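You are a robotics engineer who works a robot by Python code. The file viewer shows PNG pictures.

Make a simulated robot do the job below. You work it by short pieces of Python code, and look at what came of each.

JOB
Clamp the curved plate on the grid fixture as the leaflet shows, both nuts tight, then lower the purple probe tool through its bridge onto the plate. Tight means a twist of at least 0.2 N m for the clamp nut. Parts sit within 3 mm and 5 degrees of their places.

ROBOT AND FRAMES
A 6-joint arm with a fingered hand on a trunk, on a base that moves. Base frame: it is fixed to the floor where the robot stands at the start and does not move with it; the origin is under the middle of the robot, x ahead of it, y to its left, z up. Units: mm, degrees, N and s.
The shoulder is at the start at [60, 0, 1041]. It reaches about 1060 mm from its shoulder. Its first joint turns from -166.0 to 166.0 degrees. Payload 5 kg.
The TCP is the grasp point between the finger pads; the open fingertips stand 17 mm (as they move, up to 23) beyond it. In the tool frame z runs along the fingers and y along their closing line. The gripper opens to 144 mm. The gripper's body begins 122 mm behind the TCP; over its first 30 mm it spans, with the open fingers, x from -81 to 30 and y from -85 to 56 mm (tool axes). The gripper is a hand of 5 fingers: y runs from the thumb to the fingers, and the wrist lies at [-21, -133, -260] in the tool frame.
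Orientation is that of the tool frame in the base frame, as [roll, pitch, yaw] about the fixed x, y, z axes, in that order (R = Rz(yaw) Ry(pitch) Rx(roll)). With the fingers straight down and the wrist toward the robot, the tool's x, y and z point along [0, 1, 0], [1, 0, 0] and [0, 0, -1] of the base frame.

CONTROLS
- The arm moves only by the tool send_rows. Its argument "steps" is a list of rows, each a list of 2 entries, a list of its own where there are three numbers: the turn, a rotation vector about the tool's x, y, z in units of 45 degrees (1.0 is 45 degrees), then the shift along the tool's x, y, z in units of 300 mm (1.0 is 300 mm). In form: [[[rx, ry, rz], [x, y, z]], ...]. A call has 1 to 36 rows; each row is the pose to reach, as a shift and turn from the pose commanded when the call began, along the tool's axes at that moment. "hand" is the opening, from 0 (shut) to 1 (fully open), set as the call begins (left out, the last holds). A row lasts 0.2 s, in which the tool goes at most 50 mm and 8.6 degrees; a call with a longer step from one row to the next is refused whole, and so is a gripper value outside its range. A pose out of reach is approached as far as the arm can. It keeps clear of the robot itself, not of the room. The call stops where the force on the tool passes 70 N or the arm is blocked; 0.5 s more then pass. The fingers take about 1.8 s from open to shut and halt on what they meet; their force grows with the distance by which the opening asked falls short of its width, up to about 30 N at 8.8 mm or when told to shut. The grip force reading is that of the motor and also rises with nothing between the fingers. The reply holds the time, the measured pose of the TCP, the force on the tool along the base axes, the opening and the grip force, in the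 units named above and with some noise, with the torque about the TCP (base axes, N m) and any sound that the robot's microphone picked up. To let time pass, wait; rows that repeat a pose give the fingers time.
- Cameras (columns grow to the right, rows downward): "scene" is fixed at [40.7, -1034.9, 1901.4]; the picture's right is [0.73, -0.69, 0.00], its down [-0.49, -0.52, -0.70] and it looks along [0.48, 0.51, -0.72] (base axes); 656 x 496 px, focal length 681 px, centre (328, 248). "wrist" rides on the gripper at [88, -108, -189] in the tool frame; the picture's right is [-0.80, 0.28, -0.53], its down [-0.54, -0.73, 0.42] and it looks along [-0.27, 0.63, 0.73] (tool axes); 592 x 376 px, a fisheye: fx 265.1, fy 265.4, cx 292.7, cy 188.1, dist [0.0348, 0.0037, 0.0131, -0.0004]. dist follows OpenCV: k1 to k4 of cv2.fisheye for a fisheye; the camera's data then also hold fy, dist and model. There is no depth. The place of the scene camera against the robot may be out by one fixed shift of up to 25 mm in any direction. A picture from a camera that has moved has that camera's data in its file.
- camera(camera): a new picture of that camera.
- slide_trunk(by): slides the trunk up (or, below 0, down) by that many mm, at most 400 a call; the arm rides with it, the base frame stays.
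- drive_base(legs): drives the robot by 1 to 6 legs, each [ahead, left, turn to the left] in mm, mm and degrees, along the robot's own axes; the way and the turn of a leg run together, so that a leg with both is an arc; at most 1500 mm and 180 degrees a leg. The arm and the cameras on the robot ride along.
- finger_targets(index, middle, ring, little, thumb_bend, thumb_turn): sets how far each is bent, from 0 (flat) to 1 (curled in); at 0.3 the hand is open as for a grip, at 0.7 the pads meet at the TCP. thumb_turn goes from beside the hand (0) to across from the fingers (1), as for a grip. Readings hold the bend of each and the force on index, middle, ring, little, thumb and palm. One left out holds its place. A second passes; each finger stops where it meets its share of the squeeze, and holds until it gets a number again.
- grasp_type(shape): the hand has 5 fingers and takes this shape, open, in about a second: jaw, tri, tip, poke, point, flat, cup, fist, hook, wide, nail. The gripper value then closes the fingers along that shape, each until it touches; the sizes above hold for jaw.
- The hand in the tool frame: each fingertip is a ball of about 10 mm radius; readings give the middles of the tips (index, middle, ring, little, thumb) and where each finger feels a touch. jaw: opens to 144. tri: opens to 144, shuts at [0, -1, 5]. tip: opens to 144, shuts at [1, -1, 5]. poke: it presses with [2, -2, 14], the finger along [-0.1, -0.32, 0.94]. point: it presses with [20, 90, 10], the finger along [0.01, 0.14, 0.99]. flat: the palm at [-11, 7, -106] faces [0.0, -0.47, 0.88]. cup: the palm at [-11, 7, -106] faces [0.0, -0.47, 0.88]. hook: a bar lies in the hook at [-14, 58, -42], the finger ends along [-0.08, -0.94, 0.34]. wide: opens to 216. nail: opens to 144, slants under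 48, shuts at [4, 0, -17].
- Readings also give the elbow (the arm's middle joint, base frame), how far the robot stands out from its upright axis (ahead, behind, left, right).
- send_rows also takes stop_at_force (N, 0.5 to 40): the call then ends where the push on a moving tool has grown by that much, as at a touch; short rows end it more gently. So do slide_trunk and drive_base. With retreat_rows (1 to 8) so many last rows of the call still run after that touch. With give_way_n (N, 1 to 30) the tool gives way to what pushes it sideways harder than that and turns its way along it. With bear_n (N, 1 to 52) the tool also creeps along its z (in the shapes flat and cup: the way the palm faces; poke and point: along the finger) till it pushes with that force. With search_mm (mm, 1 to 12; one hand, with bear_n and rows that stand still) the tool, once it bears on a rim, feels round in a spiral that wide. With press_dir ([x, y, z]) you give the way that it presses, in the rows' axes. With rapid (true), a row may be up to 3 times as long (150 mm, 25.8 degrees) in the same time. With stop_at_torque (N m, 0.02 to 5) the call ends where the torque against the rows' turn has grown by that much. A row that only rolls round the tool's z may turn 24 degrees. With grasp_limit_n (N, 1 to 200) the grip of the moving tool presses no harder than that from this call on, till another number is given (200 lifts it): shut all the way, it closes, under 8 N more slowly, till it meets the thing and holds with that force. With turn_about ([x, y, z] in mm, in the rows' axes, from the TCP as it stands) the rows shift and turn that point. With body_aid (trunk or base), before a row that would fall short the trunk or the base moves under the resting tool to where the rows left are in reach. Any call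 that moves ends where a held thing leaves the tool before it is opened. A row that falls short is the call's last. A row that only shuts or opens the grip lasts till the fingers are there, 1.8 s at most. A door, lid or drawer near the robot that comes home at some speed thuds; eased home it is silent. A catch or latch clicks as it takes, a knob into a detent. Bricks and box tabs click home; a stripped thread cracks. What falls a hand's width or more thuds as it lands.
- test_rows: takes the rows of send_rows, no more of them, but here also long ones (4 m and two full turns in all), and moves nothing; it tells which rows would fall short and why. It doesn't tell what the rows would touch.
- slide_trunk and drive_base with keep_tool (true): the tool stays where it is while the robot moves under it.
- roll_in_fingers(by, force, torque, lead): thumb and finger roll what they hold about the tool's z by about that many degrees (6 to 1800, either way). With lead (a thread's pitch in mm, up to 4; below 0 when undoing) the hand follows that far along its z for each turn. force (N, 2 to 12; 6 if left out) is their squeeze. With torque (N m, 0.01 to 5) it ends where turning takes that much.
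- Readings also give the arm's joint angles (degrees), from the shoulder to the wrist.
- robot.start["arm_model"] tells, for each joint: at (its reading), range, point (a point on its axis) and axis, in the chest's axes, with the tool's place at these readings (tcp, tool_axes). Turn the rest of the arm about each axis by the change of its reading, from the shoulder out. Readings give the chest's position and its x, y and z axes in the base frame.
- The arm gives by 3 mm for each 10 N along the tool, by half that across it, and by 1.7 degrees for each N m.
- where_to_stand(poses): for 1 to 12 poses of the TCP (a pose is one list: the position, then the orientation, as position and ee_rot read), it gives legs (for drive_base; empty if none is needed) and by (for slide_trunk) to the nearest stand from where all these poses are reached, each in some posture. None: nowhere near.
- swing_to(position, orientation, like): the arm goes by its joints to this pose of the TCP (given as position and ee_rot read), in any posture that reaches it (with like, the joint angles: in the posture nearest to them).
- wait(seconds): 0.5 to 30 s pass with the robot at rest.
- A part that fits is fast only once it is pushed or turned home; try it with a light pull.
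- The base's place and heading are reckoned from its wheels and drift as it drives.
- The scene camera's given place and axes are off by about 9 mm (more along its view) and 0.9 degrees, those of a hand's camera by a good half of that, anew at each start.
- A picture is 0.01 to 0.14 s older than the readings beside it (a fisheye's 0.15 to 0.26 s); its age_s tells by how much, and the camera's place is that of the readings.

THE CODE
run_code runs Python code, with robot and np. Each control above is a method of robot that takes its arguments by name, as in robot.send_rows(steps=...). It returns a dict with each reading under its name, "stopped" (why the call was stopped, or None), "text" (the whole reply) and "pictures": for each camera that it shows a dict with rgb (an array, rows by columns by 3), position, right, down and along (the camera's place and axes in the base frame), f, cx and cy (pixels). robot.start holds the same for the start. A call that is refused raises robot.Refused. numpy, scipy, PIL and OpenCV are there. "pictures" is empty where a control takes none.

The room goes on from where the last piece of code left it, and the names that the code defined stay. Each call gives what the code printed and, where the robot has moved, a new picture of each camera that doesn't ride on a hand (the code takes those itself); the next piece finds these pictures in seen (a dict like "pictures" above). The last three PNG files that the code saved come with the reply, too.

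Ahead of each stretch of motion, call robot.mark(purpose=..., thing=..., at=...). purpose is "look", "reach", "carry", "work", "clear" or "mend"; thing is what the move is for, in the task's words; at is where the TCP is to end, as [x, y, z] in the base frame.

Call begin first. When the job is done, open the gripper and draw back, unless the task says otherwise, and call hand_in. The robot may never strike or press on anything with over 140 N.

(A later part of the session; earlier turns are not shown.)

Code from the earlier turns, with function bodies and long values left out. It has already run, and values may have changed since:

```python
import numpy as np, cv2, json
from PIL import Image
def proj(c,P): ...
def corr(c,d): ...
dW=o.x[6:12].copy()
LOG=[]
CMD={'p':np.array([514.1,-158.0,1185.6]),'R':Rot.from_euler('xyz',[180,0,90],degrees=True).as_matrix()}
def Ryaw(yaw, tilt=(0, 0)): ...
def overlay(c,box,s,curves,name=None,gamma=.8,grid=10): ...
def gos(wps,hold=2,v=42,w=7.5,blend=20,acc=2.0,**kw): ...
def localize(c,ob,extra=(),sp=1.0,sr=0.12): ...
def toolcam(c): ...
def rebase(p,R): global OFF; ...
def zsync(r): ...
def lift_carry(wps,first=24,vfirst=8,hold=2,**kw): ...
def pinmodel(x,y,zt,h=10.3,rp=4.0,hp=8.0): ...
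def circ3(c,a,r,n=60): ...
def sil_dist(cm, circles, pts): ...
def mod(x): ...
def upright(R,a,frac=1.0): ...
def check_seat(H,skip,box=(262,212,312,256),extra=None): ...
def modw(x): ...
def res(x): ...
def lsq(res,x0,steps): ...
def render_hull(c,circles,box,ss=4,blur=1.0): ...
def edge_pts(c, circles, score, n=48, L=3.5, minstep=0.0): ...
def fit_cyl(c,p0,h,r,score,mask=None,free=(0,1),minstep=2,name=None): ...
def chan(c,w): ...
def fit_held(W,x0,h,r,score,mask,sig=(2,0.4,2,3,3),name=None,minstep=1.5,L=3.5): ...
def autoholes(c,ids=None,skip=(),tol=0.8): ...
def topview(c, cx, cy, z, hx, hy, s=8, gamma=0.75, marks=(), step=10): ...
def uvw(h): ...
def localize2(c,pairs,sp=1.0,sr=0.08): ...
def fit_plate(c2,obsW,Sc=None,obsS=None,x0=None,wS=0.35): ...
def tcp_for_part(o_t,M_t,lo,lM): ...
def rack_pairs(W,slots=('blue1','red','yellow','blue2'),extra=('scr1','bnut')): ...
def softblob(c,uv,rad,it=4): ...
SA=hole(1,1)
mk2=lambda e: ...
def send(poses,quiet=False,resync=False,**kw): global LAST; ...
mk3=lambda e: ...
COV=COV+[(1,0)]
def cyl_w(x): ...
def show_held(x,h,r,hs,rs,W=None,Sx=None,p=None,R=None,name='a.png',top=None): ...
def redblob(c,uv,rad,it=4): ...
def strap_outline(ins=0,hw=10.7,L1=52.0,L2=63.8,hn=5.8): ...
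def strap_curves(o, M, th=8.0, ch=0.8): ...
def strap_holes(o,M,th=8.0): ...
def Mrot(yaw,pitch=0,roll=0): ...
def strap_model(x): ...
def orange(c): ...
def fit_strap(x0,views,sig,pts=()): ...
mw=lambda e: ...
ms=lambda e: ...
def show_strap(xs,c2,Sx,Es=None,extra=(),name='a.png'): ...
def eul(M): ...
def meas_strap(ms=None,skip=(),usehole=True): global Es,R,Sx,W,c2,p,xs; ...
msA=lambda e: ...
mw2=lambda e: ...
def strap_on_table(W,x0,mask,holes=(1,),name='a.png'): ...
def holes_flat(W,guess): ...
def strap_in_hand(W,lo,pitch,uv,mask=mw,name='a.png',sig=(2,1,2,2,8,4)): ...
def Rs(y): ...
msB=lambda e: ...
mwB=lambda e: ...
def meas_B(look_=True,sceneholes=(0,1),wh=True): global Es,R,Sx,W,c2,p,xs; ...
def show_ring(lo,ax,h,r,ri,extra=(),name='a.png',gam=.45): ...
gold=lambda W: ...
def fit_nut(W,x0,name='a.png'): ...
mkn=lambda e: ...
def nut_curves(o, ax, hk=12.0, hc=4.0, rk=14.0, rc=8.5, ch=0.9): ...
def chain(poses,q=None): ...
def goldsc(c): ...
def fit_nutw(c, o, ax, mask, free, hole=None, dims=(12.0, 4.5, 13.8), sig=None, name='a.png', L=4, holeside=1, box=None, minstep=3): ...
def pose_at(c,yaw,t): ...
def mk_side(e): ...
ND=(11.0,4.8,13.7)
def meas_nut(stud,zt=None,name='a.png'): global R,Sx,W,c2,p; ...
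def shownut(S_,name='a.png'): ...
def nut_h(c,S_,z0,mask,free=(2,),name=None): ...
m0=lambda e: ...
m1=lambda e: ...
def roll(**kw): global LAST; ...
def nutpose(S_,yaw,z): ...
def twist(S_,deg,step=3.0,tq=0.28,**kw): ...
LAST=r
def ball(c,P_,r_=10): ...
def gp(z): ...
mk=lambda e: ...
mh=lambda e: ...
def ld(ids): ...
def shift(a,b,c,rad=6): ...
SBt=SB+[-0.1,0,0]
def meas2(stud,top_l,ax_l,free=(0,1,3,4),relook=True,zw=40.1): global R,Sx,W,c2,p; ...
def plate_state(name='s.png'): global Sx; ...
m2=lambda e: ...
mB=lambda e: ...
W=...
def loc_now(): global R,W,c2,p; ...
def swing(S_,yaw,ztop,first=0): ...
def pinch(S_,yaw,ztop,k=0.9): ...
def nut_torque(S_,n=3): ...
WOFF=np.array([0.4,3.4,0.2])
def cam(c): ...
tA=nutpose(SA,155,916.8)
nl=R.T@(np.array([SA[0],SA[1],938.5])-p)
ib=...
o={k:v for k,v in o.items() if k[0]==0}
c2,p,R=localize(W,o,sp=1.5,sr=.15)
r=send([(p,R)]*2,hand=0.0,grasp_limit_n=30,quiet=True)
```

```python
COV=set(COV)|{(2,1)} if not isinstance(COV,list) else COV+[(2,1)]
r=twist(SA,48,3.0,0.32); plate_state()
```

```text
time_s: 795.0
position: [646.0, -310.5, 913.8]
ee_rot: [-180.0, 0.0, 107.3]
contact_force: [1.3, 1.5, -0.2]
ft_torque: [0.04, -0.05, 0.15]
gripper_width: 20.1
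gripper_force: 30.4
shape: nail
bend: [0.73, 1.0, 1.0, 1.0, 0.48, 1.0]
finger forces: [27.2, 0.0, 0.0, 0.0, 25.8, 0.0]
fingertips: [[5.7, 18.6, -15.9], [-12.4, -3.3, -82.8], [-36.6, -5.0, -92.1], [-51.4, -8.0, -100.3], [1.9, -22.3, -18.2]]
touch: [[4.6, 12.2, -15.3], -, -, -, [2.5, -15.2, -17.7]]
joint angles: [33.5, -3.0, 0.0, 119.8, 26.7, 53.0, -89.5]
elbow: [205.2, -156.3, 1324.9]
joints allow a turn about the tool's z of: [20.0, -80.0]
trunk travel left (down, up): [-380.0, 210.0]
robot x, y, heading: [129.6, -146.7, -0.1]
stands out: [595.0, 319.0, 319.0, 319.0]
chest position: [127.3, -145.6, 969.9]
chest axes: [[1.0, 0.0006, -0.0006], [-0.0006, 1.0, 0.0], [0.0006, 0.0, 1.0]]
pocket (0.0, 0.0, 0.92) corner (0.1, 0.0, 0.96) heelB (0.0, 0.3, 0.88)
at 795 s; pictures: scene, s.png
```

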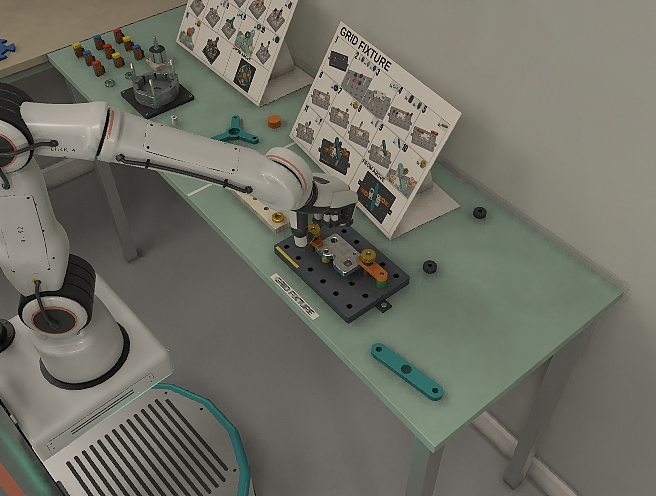

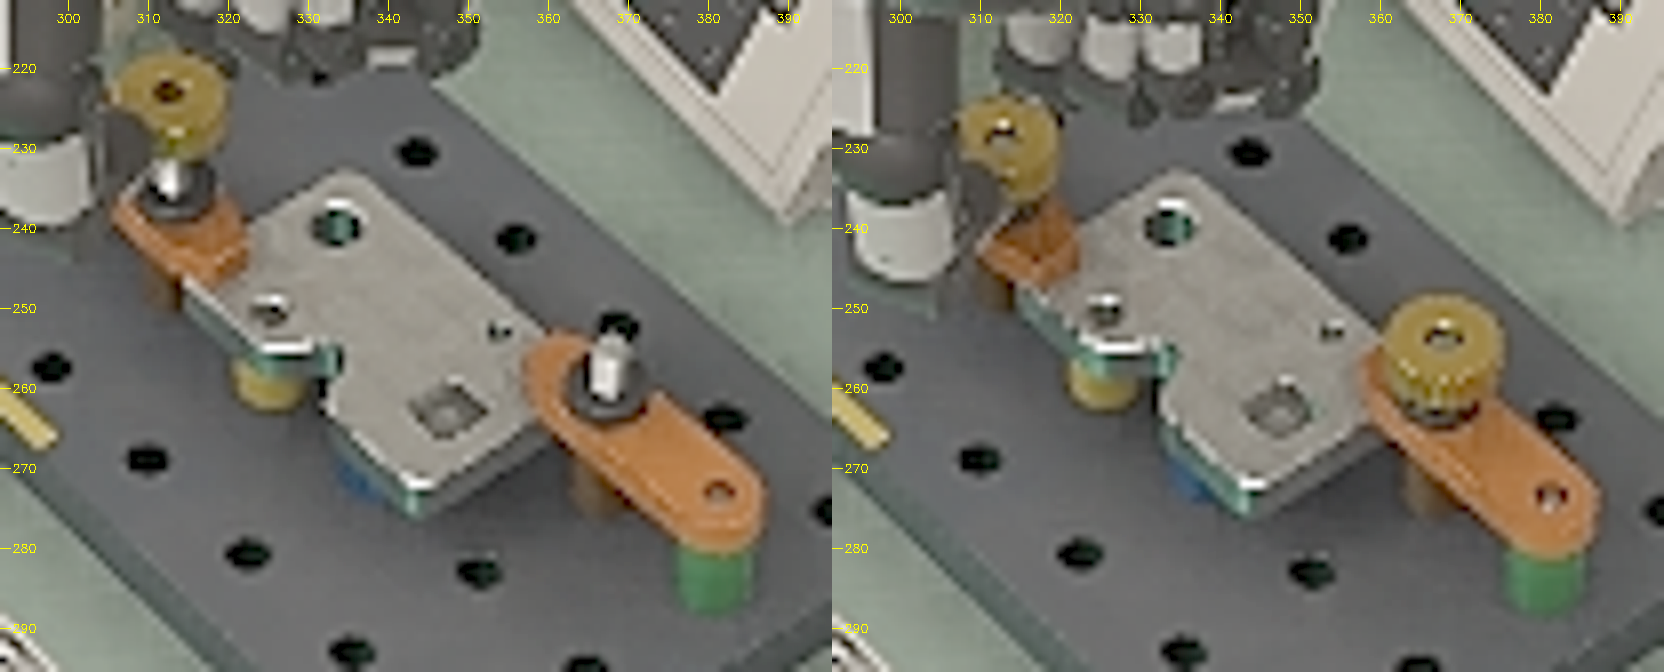

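```python
loc_now(); print('nut in tool',R.T@(np.array([SA[0],SA[1],937.7])-p)); rebase(p,R)
nl=swing(SA,158,937.7,first=2)
xb,ib=nut_h(c2,SA,938,m1); Image.fromarray(ib).save('a.png')
```

```text
loc n 9 rms 0.20 corr [ 0.37  2.02  0.52 -0.02 -0.15 -0.12] tcp [ 647.04 -306.2   914.22] OFF [ 0.87 -0.42 -0.93] rot [-0.21  0.12 -0.51]
nut in tool [  4.84  -2.58 -23.49]
loc n 5 rms 0.06 corr [-2.18  0.75  0.47  0.05  0.07 -0.21] tcp [ 646.55 -300.31  917.42] OFF [-0.45  1.22  1.42] rot [0.12 0.01 0.12]
nut in tool [  2.42  -3.21 -20.27]
nut [ 643.12 -302.33  938.13    0.      0.     11.      4.8    13.7 ] axis [ 0.  0. -1.] n 31 rms 0.22
at 799 s; pictures: scene, a.png
```

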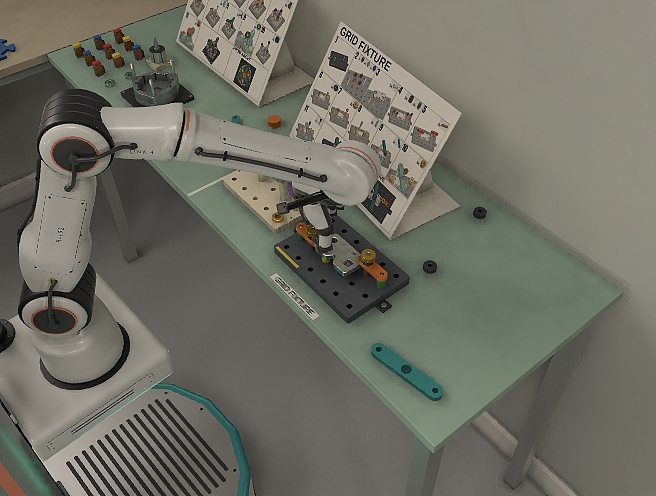

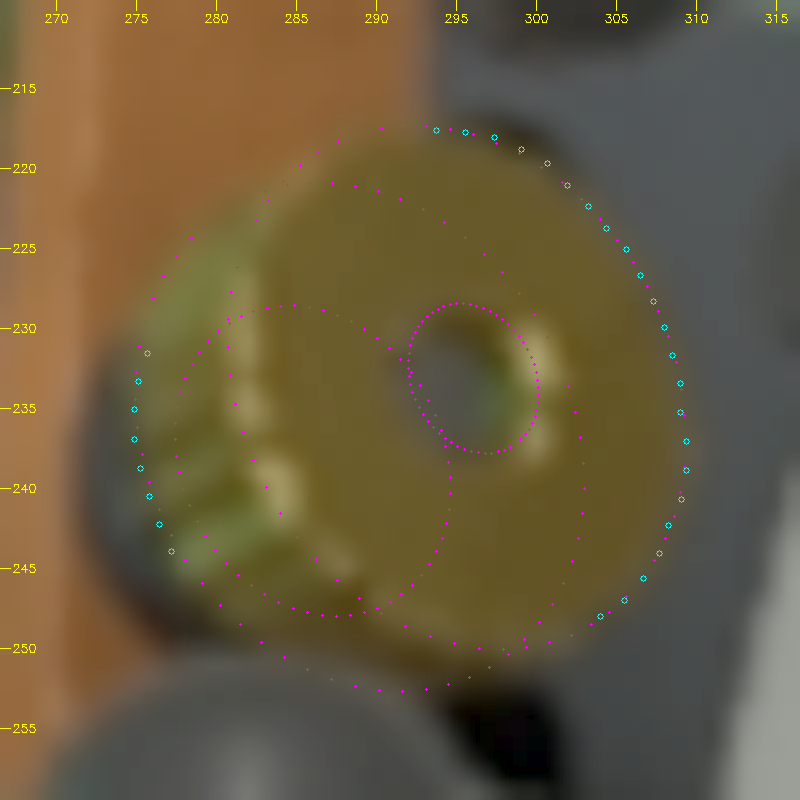

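```python
def pinch(S_,yaw,ztop,k=0.8):
    rebase(p,R); tp=nutpose(S_,yaw,ztop-21.7); tp=(p+(tp[0]-p)*np.array([k,k,1]),tp[1])
    r=send([tp]*7,hand=0.0,grasp_limit_n=30,quiet=True)
    print({k_:r[k_] for k_ in ('mean force','ft_torque','finger forces','touch','gripper_width') if k_ in r},r['fingertips'][0],r['fingertips'][4])
    loc_now(); print('nut in tool',R.T@(np.array([S_[0],S_[1],ztop])-p)); rebase(p,R); return r
r=pinch(SA,158,937.9)
r=twist(SA,51,3.0,0.32); plate_state()
```

```text
{'mean force': [0.01, 0.42, -0.03], 'ft_torque': [-0.04, -0.02, 0.04], 'finger forces': [20.2, 0.0, 0.0, 0.0, 19.5, 0.0], 'touch': [[2.5, 12.3, -15.6], None, None, None, [3.5, -14.3, -18.1]], 'gripper_width': 20.3} [3.0, 18.8, -15.9] [3.4, -23.3, -18.5]
loc n 5 rms 0.05 corr [-1.88  0.36 -0.61  0.07 -0.01  0.03] tcp [ 646.16 -300.99  914.8 ] OFF [-0.75  0.29 -1.4 ] rot [0.08 0.16 0.26]
nut in tool [  2.38  -2.43 -23.09]
time_s: 805.4
position: [645.2, -302.4, 915.2]
ee_rot: [179.9, -0.4, 107.3]
contact_force: [-4.5, 14.2, 0.4]
ft_torque: [-0.25, -0.09, 0.19]
gripper_width: 17.9
gripper_force: 30.1
shape: nail
bend: [0.73, 1.0, 1.0, 1.0, 0.49, 1.0]
finger forces: [28.1, 0.0, 0.0, 0.0, 25.2, 0.1]
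fingertips: [[4.3, 16.9, -17.2], [-12.5, -2.2, -83.1], [-36.2, -6.7, -93.0], [-51.7, -8.0, -99.2], [5.4, -21.5, -18.5]]
touch: [[0.4, 11.3, -17.1], -, -, -, [2.5, -13.2, -18.2]]
joint angles: [33.3, -3.3, 0.0, 120.2, 27.1, 53.3, -89.5]
elbow: [199.5, -156.8, 1324.5]
joints allow a turn about the tool's z of: [20.0, -80.0]
trunk travel left (down, up): [-380.0, 210.0]
robot x, y, heading: [129.6, -146.6, -0.1]
stands out: [592.0, 319.0, 319.0, 319.0]
chest position: [126.6, -144.4, 971.1]
chest axes: [[1.0, 0.0007, -0.0001], [-0.0007, 1.0, -0.001], [0.0001, 0.001, 1.0]]
pocket (0.0, 0.0, 0.96) corner (0.1, 0.0, 0.97) heelB (0.0, 0.3, 0.86)
at 805 s; pictures: scene, s.png
```

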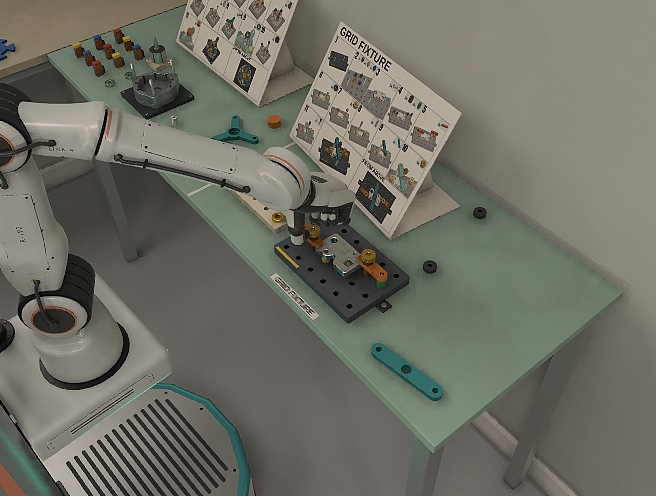

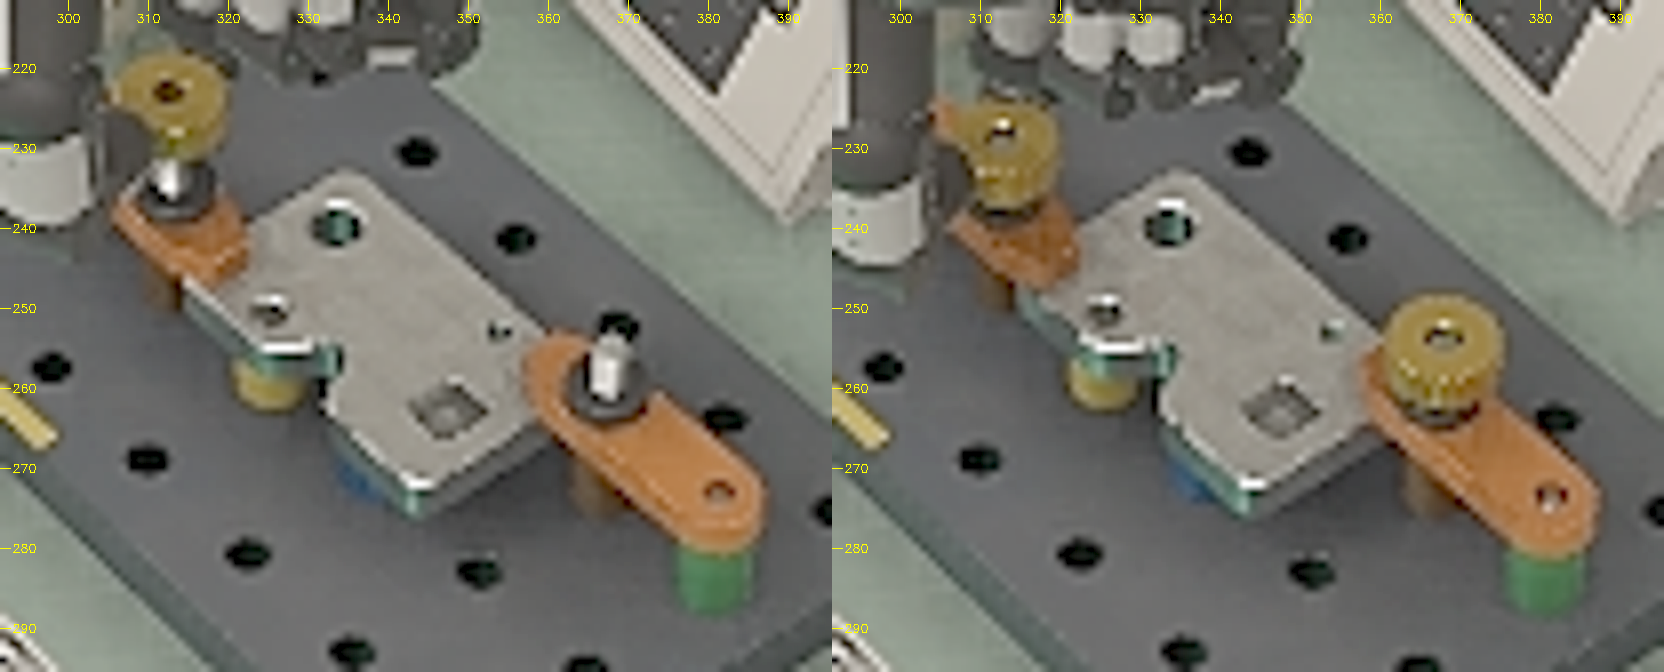

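```python
print(nut_torque(SA,1)); print('nut in tool',R.T@(np.array([SA[0],SA[1],937.7])-p)); rebase(p,R)
nl=swing(SA,155,937.7,first=2)
xb,ib=nut_h(c2,SA,938,m1); Image.fromarray(ib).save('a.png')
```

```text
loc n 9 rms 0.18 corr [ 2.75  3.93  1.89  0.63 -0.81 -1.87] tcp [ 646.31 -299.96  913.35] OFF [ 0.23  3.9  -1.25] rot [ 0.25 -0.08 -2.7 ]
[-0.23, -0.07, 0.18] [-5.34 13.43 -0.13] 0.236
0.2355431185897357
nut in tool [ -1.14  -3.94 -24.33]
loc n 5 rms 0.06 corr [-2.04  0.08  0.04 -0.09  0.16  0.01] tcp [ 648.72 -305.93  918.41] OFF [ 1.68 -4.2   2.41] rot [-0.53 -0.63  2.67]
nut in tool [  6.42   0.77 -19.36]
nut [ 643.12 -302.33  938.01    0.      0.     11.      4.8    13.7 ] axis [ 0.  0. -1.] n 36 rms 0.27
at 811 s; pictures: scene, a.png
```

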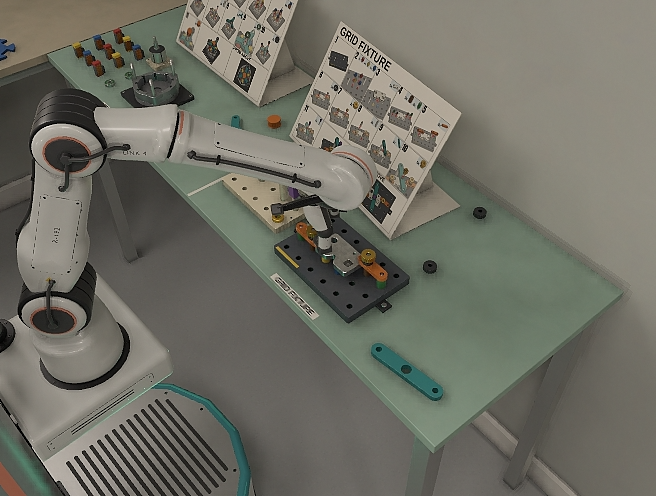

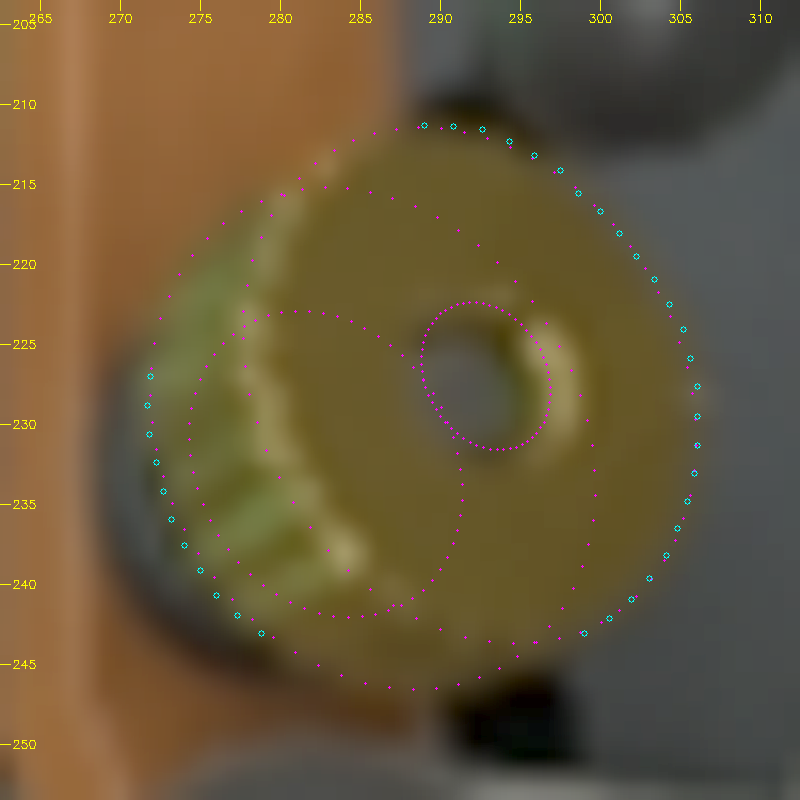

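```python
rebase(p,R); tp=nutpose(SA,152,937.9-21.7)
r=gos([tp],hold=2,v=10,hand=0.25); loc_now(); print('nut in tool',R.T@(np.array([SA[0],SA[1],937.9])-p))
```

```text
{'stopped': None, 'time_s': 811.6, 'position': [646.2, -305.7, 917.0], 'ee_rot': [179.9, -0.3, 152.3], 'contact_force': [-0.4, 1.0, 0.1], 'ft_torque': [-0.04, 0.0, -0.04], 'gripper_width': 34.8, 'gripper_force': 0.0, 'finger forces': [0.0, 0.0, 0.0, 0.0, 0.2, 0.0], 'joint angles': [34.8, 12.4, 0.0, 101.5, 11.6, 89.9, -136.6]}
loc n 4 rms 0.05 corr [-0.67  0.35 -0.42  0.01  0.03  0.13] tcp [ 646.11 -301.56  916.82] OFF [-0.95  0.38  0.62] rot [-0.19  0.37 -0.28]
nut in tool [  2.43  -2.   -21.08]
at 812 s; pictures: scene
```

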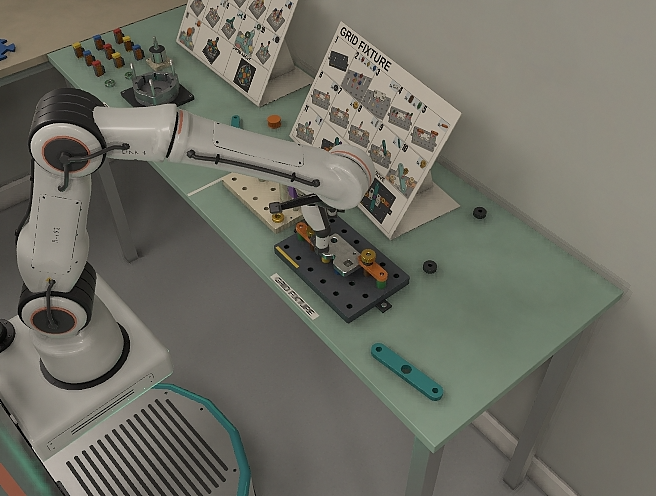

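```python
ln=np.array([3.7,-2.0,0])
r=pinch(SA,152,937.9,k=1.0)
r=send([(p,R)],quiet=True); print(r['finger forces'],r['ft_torque'],r['contact_force'])
r=twist(SA,30,2.0,0.29)
```

```text
{'mean force': [1.09, 0.65, 0.1], 'ft_torque': [-0.02, 0.0, 0.05], 'finger forces': [27.1, 0.0, 0.1, 0.1, 25.8, 0.1], 'touch': [[1.9, 12.4, -15.8], None, None, None, [4.5, -14.8, -18.3]], 'gripper_width': 19.8} [3.8, 19.2, -15.6] [2.9, -22.8, -18.0]
loc n 4 rms 0.06 corr [-2.13  1.05 -1.2  -0.01 -0.06  0.08] tcp [ 647.51 -302.2   915.32] OFF [ 0.19  0.1  -0.88] rot [ 0.35 -0.04  0.14]
nut in tool [  3.79  -2.33 -22.57]
[27.2, 0.1, 0.1, 0.1, 25.9, 0.1] [0.03, -0.01, 0.08] [1.2, 0.7, -0.2]
time_s: 818.6
position: [647.5, -305.8, 914.6]
ee_rot: [-179.8, 0.2, 123.3]
contact_force: [-2.2, 0.8, 1.0]
ft_torque: [0.02, -0.1, 0.28]
gripper_width: 19.5
gripper_force: 30.2
shape: nail
bend: [0.73, 1.0, 1.0, 1.0, 0.48, 1.0]
finger forces: [30.1, 0.1, 0.1, 0.1, 29.5, 0.0]
fingertips: [[3.8, 17.3, -15.5], [-12.7, -3.1, -83.0], [-36.0, -5.9, -93.0], [-52.1, -7.5, -100.1], [0.3, -23.1, -18.1]]
touch: [[3.4, 11.4, -15.5], -, -, -, [1.8, -16.6, -17.5]]
joint angles: [34.9, 2.3, 0.0, 113.9, 23.9, 66.1, -108.0]
elbow: [228.6, -176.4, 1322.1]
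joints allow a turn about the tool's z of: [40.0, -60.0]
trunk travel left (down, up): [-380.0, 210.0]
robot x, y, heading: [129.6, -146.7, -0.1]
stands out: [596.0, 319.0, 319.0, 319.0]
chest position: [127.6, -146.3, 971.4]
chest axes: [[1.0, 0.0004, -0.0004], [-0.0004, 1.0, 0.0], [0.0004, 0.0, 1.0]]
stopped in row 15: the torque grew by the amount asked; the commanded pose is now the measured one
at 819 s; pictures: scene
```

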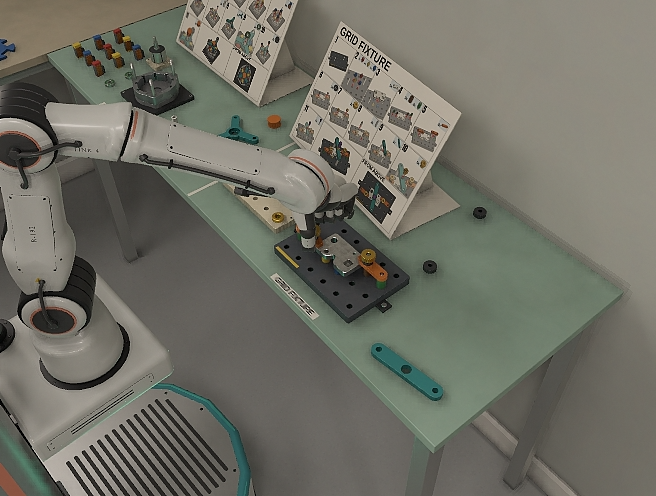

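```python
robot.mark(purpose='clear',thing='first clamp nut',at=[647.,-303.,948.])
r=send([(CMD['p'].copy(),CMD['R'])]*3,hand=0.28,quiet=True); print(r['finger forces'],r['contact_force'])
loc_now(); print('nut in tool',R.T@(np.array([SA[0],SA[1],937.9])-p)); rebase(p,R)
robot.mark(purpose='reach',thing='second clamp nut',at=[float(v) for v in nutpose(SBt,148,916)[0]])
r=gos([(p+[0,0,32],Ryaw(127)),nutpose(SBt,146,951),nutpose(SBt,148,932)],hold=2,v=30,blend=16)
loc_now(); print('nut in tool',R.T@(np.array([SBt[0],SBt[1],937.6])-p))
xb,ib=nut_h(c2,SBt,937.6,mB)
rebase(p,R); tB=nutpose(SBt,148,916.0)
r=gos([(tB[0]+[0,0,8],tB[1]),tB],hold=2,v=10,blend=5,hand=0.25)
loc_now(); print('nut in tool',R.T@(np.array([SBt[0],SBt[1],937.6])-p))
xb,ib=nut_h(c2,SBt,937.6,m1); Image.fromarray(ib).save('a.png')
```

```text
[0.1, 0.0, 0.0, 0.0, 0.0, 0.0] [0.5, 0.0, 0.1]
loc n 5 rms 0.02 corr [-0.75  1.31 -0.79 -0.05 -0.05  0.14] tcp [ 647.21 -304.26  915.32] OFF [-0.29  1.54  0.72] rot [0.16 0.24 0.54]
nut in tool [  3.85  -2.54 -22.56]
{'stopped': None, 'time_s': 822.5, 'position': [678.2, -426.7, 931.2], 'ee_rot': [-180.0, 0.0, 147.9], 'contact_force': [0.4, -0.5, 0.2], 'ft_torque': [-0.02, 0.02, 0.02], 'gripper_width': 40.9, 'gripper_force': 0.0, 'finger forces': [0.0, 0.0, 0.0, 0.1, 0.0, 0.1], 'joint angles': [42.9, 26.3, 0.0, 80.2, 5.8, 100.0, -139.3]}
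loc n 12 rms 0.12 corr [-0.52  1.22 -0.81 -0.06 -0.06  0.02] tcp [ 678.18 -424.33  931.12] OFF [-0.61  0.75 -0.88] rot [-0.02 -0.05  0.12]
nut in tool [ 2.77 -2.31 -6.48]
nut [ 674.6  -424.81  938.21    0.      0.     11.      4.8    13.7 ] axis [ 0.  0. -1.] n 29 rms 0.25
{'stopped': None, 'time_s': 823.8, 'position': [680.1, -427.8, 916.9], 'ee_rot': [180.0, 0.0, 148.3], 'contact_force': [0.4, -0.2, 0.6], 'ft_torque': [0.0, 0.03, -0.03], 'gripper_width': 34.3, 'gripper_force': 0.1, 'finger forces': [0.0, 0.0, 0.1, 0.1, 0.0, 0.0], 'joint angles': [42.8, 27.2, 0.0, 80.8, 6.4, 98.6, -139.8]}
loc n 11 rms 0.08 corr [ 0.13 -1.71 -0.49 -0.15 -0.05  0.04] tcp [ 679.58 -424.65  917.12] OFF [0.79 0.43 1.12] rot [ 0.01 -0.   -0.27]
nut in tool [  4.15  -2.76 -20.48]
nut [ 674.6  -424.81  937.84    0.      0.     11.      4.8    13.7 ] axis [ 0.  0. -1.] n 34 rms 0.28
at 824 s; pictures: scene, a.png
```

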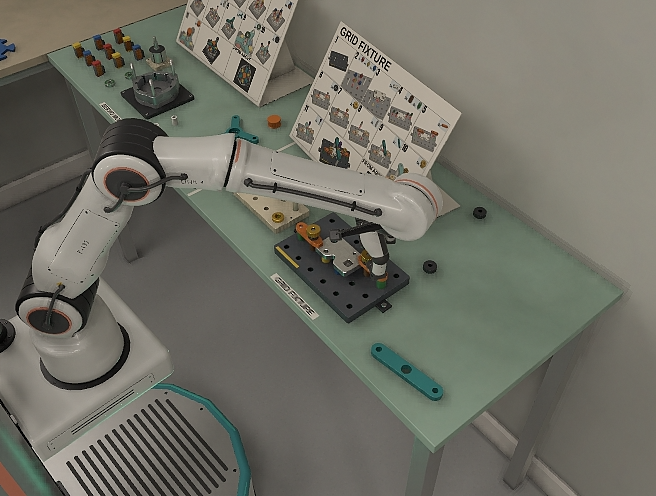

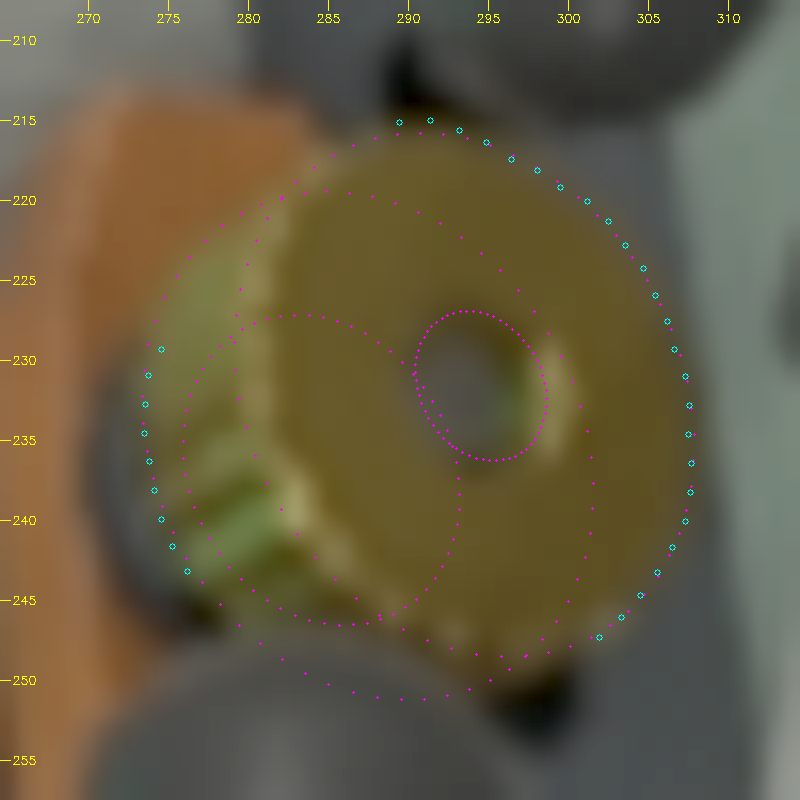

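```python
robot.mark(purpose='work',thing='second clamp nut',at=[float(v) for v in nutpose(SBt,125,916)[0]])
r=pinch(SBt,148,937.8,k=0.7)
r=twist(SBt,34,2.0,0.30)
```

```text
{'mean force': [1.47, 1.03, 0.23], 'ft_torque': [-0.02, -0.01, -0.03], 'finger forces': [26.6, 0.0, 0.0, 0.0, 24.1, 0.0], 'touch': [[3.3, 12.2, -16.4], None, None, None, [3.3, -15.0, -20.0]], 'gripper_width': 20.4} [3.9, 19.6, -15.5] [2.4, -23.4, -19.5]
loc n 11 rms 0.09 corr [-1.81 -1.47 -1.55 -0.12 -0.05  0.04] tcp [ 679.44 -425.28  915.44] OFF [ 0.41 -0.33 -0.66] rot [0.   0.08 0.29]
nut in tool [  4.37  -2.2  -22.36]
time_s: 832.0
position: [678.2, -433.6, 916.1]
ee_rot: [179.7, -0.1, 114.1]
contact_force: [3.2, -0.4, -0.1]
ft_torque: [0.08, 0.01, 0.23]
gripper_width: 20.1
gripper_force: 30.0
shape: nail
bend: [0.73, 1.0, 1.0, 1.0, 0.48, 1.0]
finger forces: [27.4, 0.0, 0.0, 0.0, 25.5, 0.1]
fingertips: [[5.5, 18.2, -16.1], [-12.1, -3.0, -84.3], [-35.9, -6.4, -92.8], [-52.1, -6.9, -99.7], [4.7, -21.8, -18.8]]
touch: [[6.0, 12.8, -16.2], -, -, -, [6.4, -14.1, -18.4]]
joint angles: [43.8, 15.0, 0.0, 98.2, 22.2, 68.7, -106.3]
elbow: [281.9, -233.8, 1303.7]
joints allow a turn about the tool's z of: [40.0, -60.0]
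trunk travel left (down, up): [-380.0, 210.0]
robot x, y, heading: [129.6, -146.6, -0.1]
stands out: [624.0, 319.0, 319.0, 423.0]
chest position: [128.2, -146.8, 971.4]
chest axes: [[1.0, 0.0006, -0.001], [-0.0006, 1.0, 0.0006], [0.001, -0.0006, 1.0]]
at 832 s; pictures: scene
```

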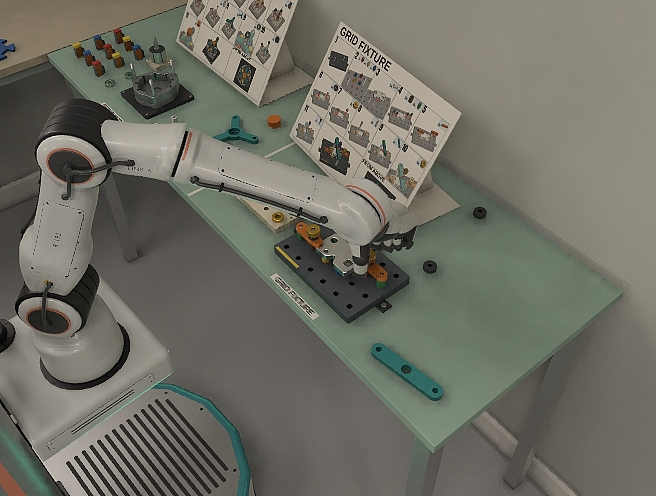

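```python
r=twist(SBt,22,2.0,0.10); loc_now(); print('nut in tool',R.T@(np.array([SBt[0],SBt[1],937.6])-p))
F=np.array(r['contact_force']); d=(SBt-p)/1000; print('nut torque',r['ft_torque'][2]-(d[0]*F[1]-d[1]*F[0]))
```

```text
time_s: 834.4
position: [676.7, -428.2, 916.6]
ee_rot: [179.9, -0.3, 92.3]
contact_force: [1.9, 11.1, 0.6]
ft_torque: [-0.16, 0.0, 0.1]
gripper_width: 17.7
gripper_force: 29.9
shape: nail
bend: [0.73, 1.0, 1.0, 1.0, 0.5, 1.0]
finger forces: [27.6, 0.0, 0.1, 0.1, 22.1, 0.0]
fingertips: [[7.9, 17.6, -16.6], [-12.1, -3.0, -84.3], [-35.9, -6.4, -92.8], [-52.1, -6.9, -99.7], [9.1, -20.8, -19.0]]
touch: [[4.7, 12.1, -15.8], -, -, -, [6.1, -12.8, -19.0]]
joint angles: [41.3, 7.6, 0.0, 107.8, 25.1, 49.9, -80.1]
elbow: [250.5, -201.9, 1317.2]
joints allow a turn about the tool's z of: [20.0, -80.0]
trunk travel left (down, up): [-380.0, 210.0]
robot x, y, heading: [129.7, -146.5, -0.1]
stands out: [627.0, 319.0, 319.0, 373.0]
chest position: [128.2, -144.8, 970.5]
chest axes: [[1.0, 0.0009, -0.0009], [-0.0009, 1.0, -0.0004], [0.0009, 0.0004, 1.0]]
loc n 13 rms 0.11 corr [ 2.17  5.62 -1.29  0.75 -0.46 -1.38] tcp [ 676.53 -426.21  915.92] OFF [-0.4   2.88  0.7 ] rot [-0.18  0.01 -2.3 ]
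nut in tool [  1.56  -1.75 -21.68]
nut torque 0.12402030308305506
at 834 s; pictures: scene
```

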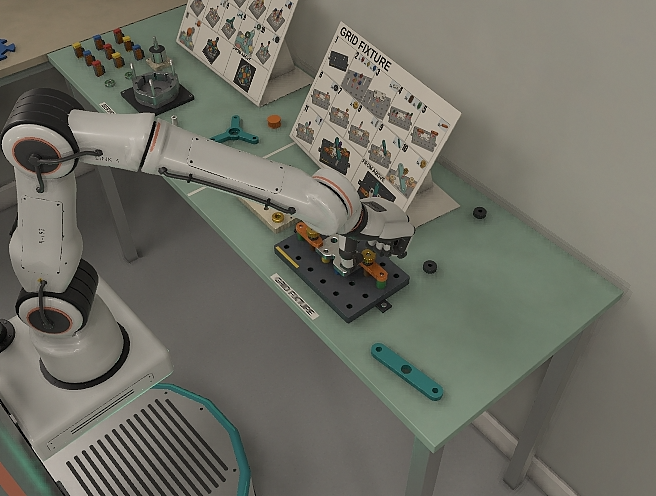

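```python
robot.mark(purpose='mend',thing='second clamp nut',at=[float(SBt[0]),float(SBt[1]),937.])
r=send([(CMD['p'].copy(),CMD['R'])]*3,hand=0.29,quiet=True); print(r['finger forces'],r['contact_force'])
loc_now(); print('nut in tool',R.T@(np.array([SBt[0],SBt[1],937.7])-p)); rebase(p,R)
lt=np.array([-3.0,0.8,0]); Rt=Ryaw(135); pt=np.array([SBt[0],SBt[1],968.])-Rt@lt
r=gos([(p+[0,0,30],Ryaw(100)),(pt,Rt)],hold=0,v=30,blend=15)
def shape(s):
    global LAST
    r=robot.grasp_type(shape=s); LAST=r; LOG.append({k:v for k,v in r.items() if k!='pictures'}); print(r['position'],r['fingertips'],r['gripper_width']); return r
shape('tri')
r=gos([(pt-[0,0,8],Rt)],hold=4,v=8,hand=0.3); print(r['fingertips'])
loc_now(); print('nut in tool',R.T@(np.array([SBt[0],SBt[1],937.7])-p))
Image.fromarray(W['rgb']).resize((1184,752),Image.LANCZOS).save('w.png')
```

```text
[0.0, 0.1, 0.0, 0.1, 0.1, 0.0] [0.4, 0.2, 0.1]
loc n 12 rms 0.11 corr [ 1.29  0.89 -0.59 -0.22  0.01 -0.01] tcp [ 676.   -426.89  915.29] OFF [-0.93  2.19  0.07] rot [-0.08  0.24 -0.4 ]
nut in tool [  2.26  -1.29 -22.4 ]
{'stopped': None, 'time_s': 838.9, 'position': [672.4, -427.6, 968.8], 'ee_rot': [180.0, 0.3, 134.8], 'contact_force': [0.0, -0.1, -0.4], 'ft_torque': [0.03, -0.02, 0.01], 'gripper_width': 42.4, 'gripper_force': 0.0, 'finger forces': [0.0, 0.0, 0.1, 0.0, 0.0, 0.1], 'joint angles': [44.0, 19.4, 0.0, 84.7, 10.2, 93.0, -125.5]}
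[672.3, -427.4, 968.8] [[10.6, 80.6, 5.0], [-13.1, 79.0, 5.8], [-36.1, -9.8, -79.0], [-52.6, -11.6, -88.0], [0.4, -82.0, 3.4]] 134.2
{'stopped': None, 'time_s': 841.8, 'position': [672.4, -429.3, 959.0], 'ee_rot': [-179.8, 0.1, 134.6], 'contact_force': [0.4, -0.4, -0.1], 'ft_torque': [0.02, 0.01, 0.01], 'gripper_width': 44.4, 'gripper_force': 0.1, 'finger forces': [0.0, 0.1, 0.1, 0.1, 0.0, 0.0], 'joint angles': [44.1, 19.6, 0.0, 85.5, 10.7, 92.0, -125.7]}
[[11.7, 31.1, 6.5], [-11.6, 30.5, 5.2], [-36.1, -9.8, -79.0], [-52.6, -11.6, -88.0], [0.5, -33.9, 3.9]]
loc n 12 rms 0.08 corr [-0.13  2.14 -0.67 -0.12 -0.    0.08] tcp [ 671.95 -425.81  960.47] OFF [ 0.03 -2.56  0.47] rot [ 0.08 -0.18  0.41]
nut in tool [-1.08  2.62 22.77]
at 842 s; pictures: scene, w.png
```

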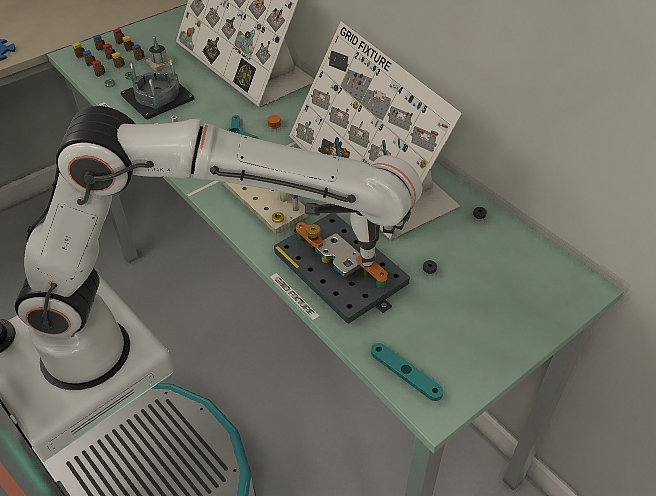

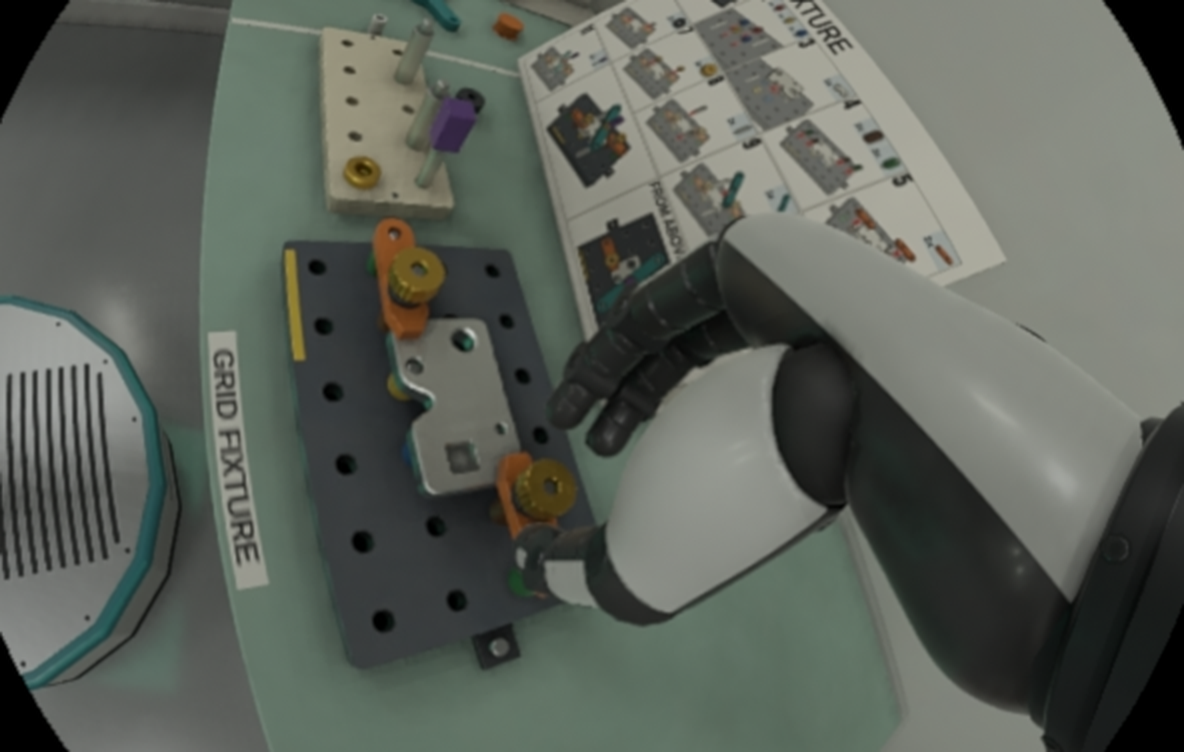

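```python
rebase(p,R); ln=np.array([0.1,0.0,0]); tB=nutpose(SBt,137,937.6)
r=gos([(tB[0]+[0,0,12],tB[1]),tB],hold=2,v=10,blend=5)
loc_now(); print('nut in tool',R.T@(np.array([SBt[0],SBt[1],937.7])-p))
u=proj(c2,SBt+[0,0,52])[0].astype(int)
Image.fromarray(overlay(c2,(u[0]-45,u[1]-50,u[0]+45,u[1]+45),9,nut_curves(np.array([SBt[0],SBt[1],937.7]),np.array([0,0,-1.]),*ND)[:2],None,.6,10)).save('a.png')
```

```text
{'stopped': None, 'time_s': 843.3, 'position': [675.3, -428.5, 938.1], 'ee_rot': [-179.9, 0.0, 137.1], 'contact_force': [-0.7, -0.4, 0.4], 'ft_torque': [0.03, -0.02, -0.01], 'gripper_width': 44.4, 'gripper_force': 0.1, 'finger forces': [0.0, 0.1, 0.0, 0.1, 0.0, 0.1], 'joint angles': [43.8, 21.8, 0.0, 85.7, 11.0, 91.4, -128.5]}
loc n 11 rms 0.06 corr [-0.44  0.77  0.06 -0.11 -0.04  0.05] tcp [ 675.29 -425.89  937.58] OFF [ 0.62 -1.01 -0.02] rot [ 0.06  0.01 -0.09]
nut in tool [ 1.24  0.32 -0.12]
at 843 s; pictures: scene, a.png
```

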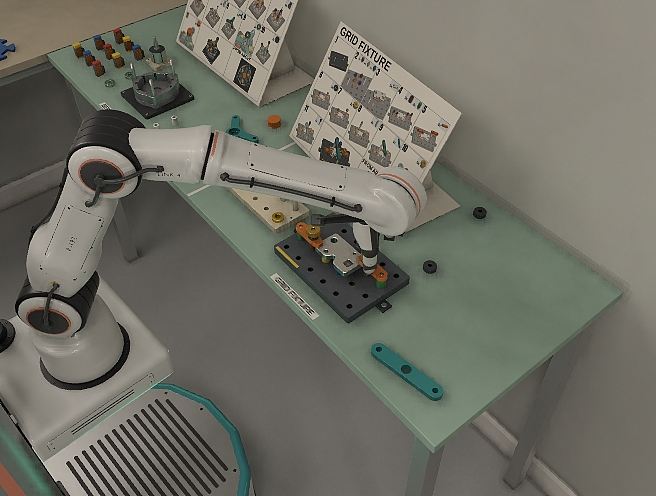

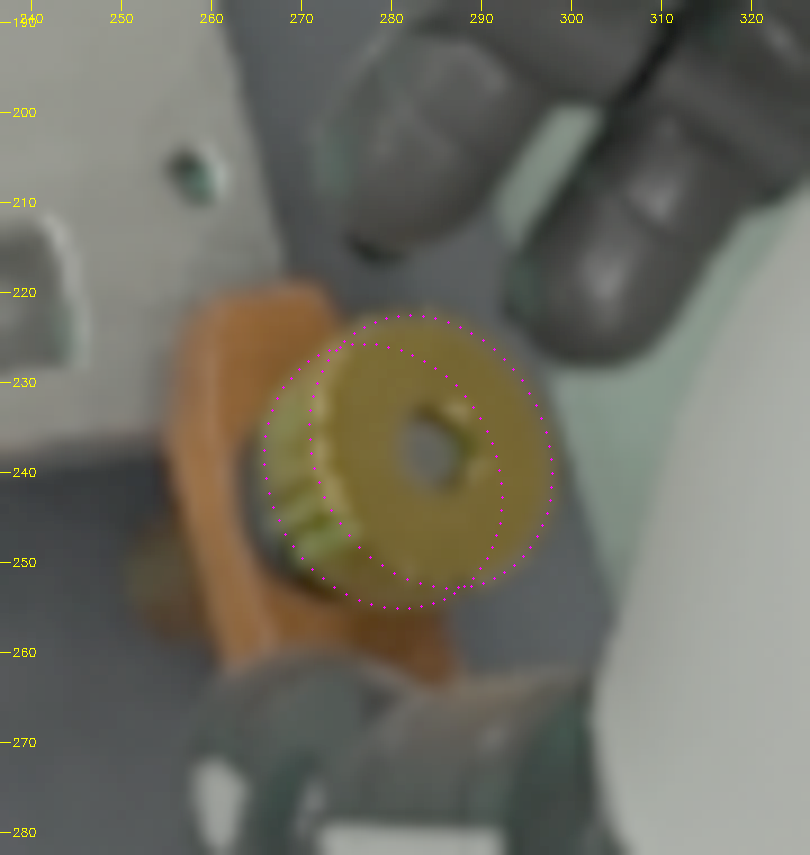

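```python
rebase(p,R); q=(p+R@np.array([0.7,0,0]),R)
robot.mark(purpose='work',thing='second clamp nut',at=[float(v) for v in q[0]])
r=send([q]*8,hand=0.0,grasp_limit_n=30,quiet=True); print(r['text'][:700])
```

```text
time_s: 846.1
position: [675.3, -427.4, 937.7]
ee_rot: [-180.0, -0.1, 137.2]
contact_force: [-2.3, 0.0, 0.4]
mean force: [-2.84, -0.38, 0.03]
ft_torque: [0.02, 0.01, 0.11]
gripper_width: 16.5
gripper_force: 29.6
shape: tri
bend: [0.67, 0.66, 1.0, 1.0, 0.65, 1.0]
finger forces: [13.2, 13.9, 0.1, 0.1, 26.8, 0.1]
fingertips: [[13.0, 16.3, 5.1], [-13.1, 18.5, 4.5], [-36.4, -5.5, -91.7], [-51.8, -8.4, -99.8], [0.1, -19.7, 3.7]]
touch: [[7.8, 12.5, 5.1], [-8.8, 13.1, 4.9], -, -, [-0.5, -12.1, 3.7]]
joint angles: [43.8, 21.6, 0.0, 86.0, 11.0, 91.4, -128.7]
elbow: [308.7, -262.3, 1285.2]
joints allow a turn about the tool's z of: [70.0, -40.0]
trunk travel left (down, up): [-380.0, 210.0]
robot x, y
at 846 s; pictures: scene
```

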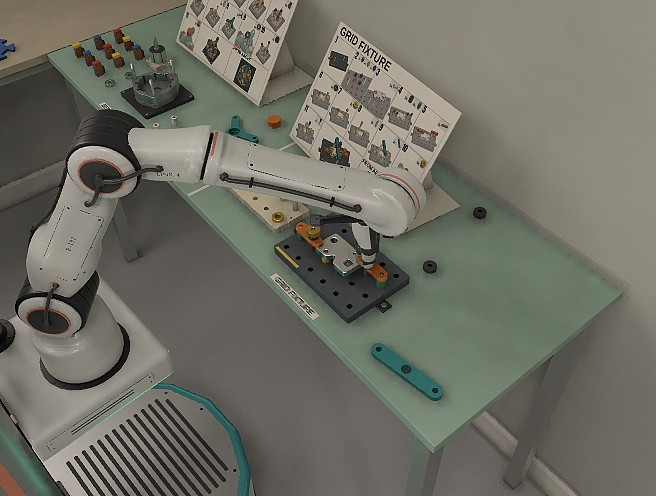

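```python
r=twist(SBt,40,2.0,0.23); loc_now(); print('nut in tool',R.T@(np.array([SBt[0],SBt[1],937.6])-p))
F=np.array(r['contact_force']); d=(SBt-p)/1000; print('nut torque',r['ft_torque'][2]-(d[0]*F[1]-d[1]*F[0])); plate_state()
```

```text
time_s: 849.2
position: [673.5, -424.7, 935.1]
ee_rot: [179.8, -0.4, 116.9]
contact_force: [-2.8, 5.9, 0.4]
ft_torque: [-0.03, -0.05, 0.2]
gripper_width: 17.5
gripper_force: 30.0
shape: tri
bend: [0.69, 0.65, 1.0, 1.0, 0.65, 1.0]
finger forces: [11.3, 17.2, 0.0, 0.0, 23.8, 0.0]
fingertips: [[12.2, 12.5, 5.1], [-13.2, 19.7, 5.0], [-36.6, -5.5, -92.9], [-51.8, -8.4, -99.8], [6.0, -18.6, 3.3]]
touch: [[6.9, 8.9, 4.8], [-11.0, 13.6, 4.1], -, -, [2.4, -10.2, 2.8]]
joint angles: [43.8, 13.9, 0.0, 96.8, 19.8, 73.5, -108.1]
elbow: [277.8, -229.0, 1306.6]
joints allow a turn about the tool's z of: [50.0, -60.0]
trunk travel left (down, up): [-380.0, 210.0]
robot x, y, heading: [129.6, -146.7, -0.1]
stands out: [624.0, 319.0, 319.0, 421.0]
chest position: [128.0, -145.1, 969.8]
chest axes: [[1.0, 0.0005, -0.0006], [-0.0005, 1.0, 0.0002], [0.0006, -0.0002, 1.0]]
stopped in row 12: the torque grew by the amount asked; the commanded pose is now the measured one
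loc n 12 rms 0.15 corr [ 0.13  1.43 -1.55 -0.18  0.04 -0.13] tcp [ 672.64 -422.89  936.94] OFF [-0.86  1.81  1.84] rot [ 0.04 -0.12  0.03]
nut in tool [-2.59  0.88 -0.67]
nut torque 0.1938059564188696
pocket (-0.1, 0.0, 0.94) corner (0.0, 0.0, 0.95) heelB (-0.1, 0.3, 0.8)
at 849 s; pictures: scene, s.png
```

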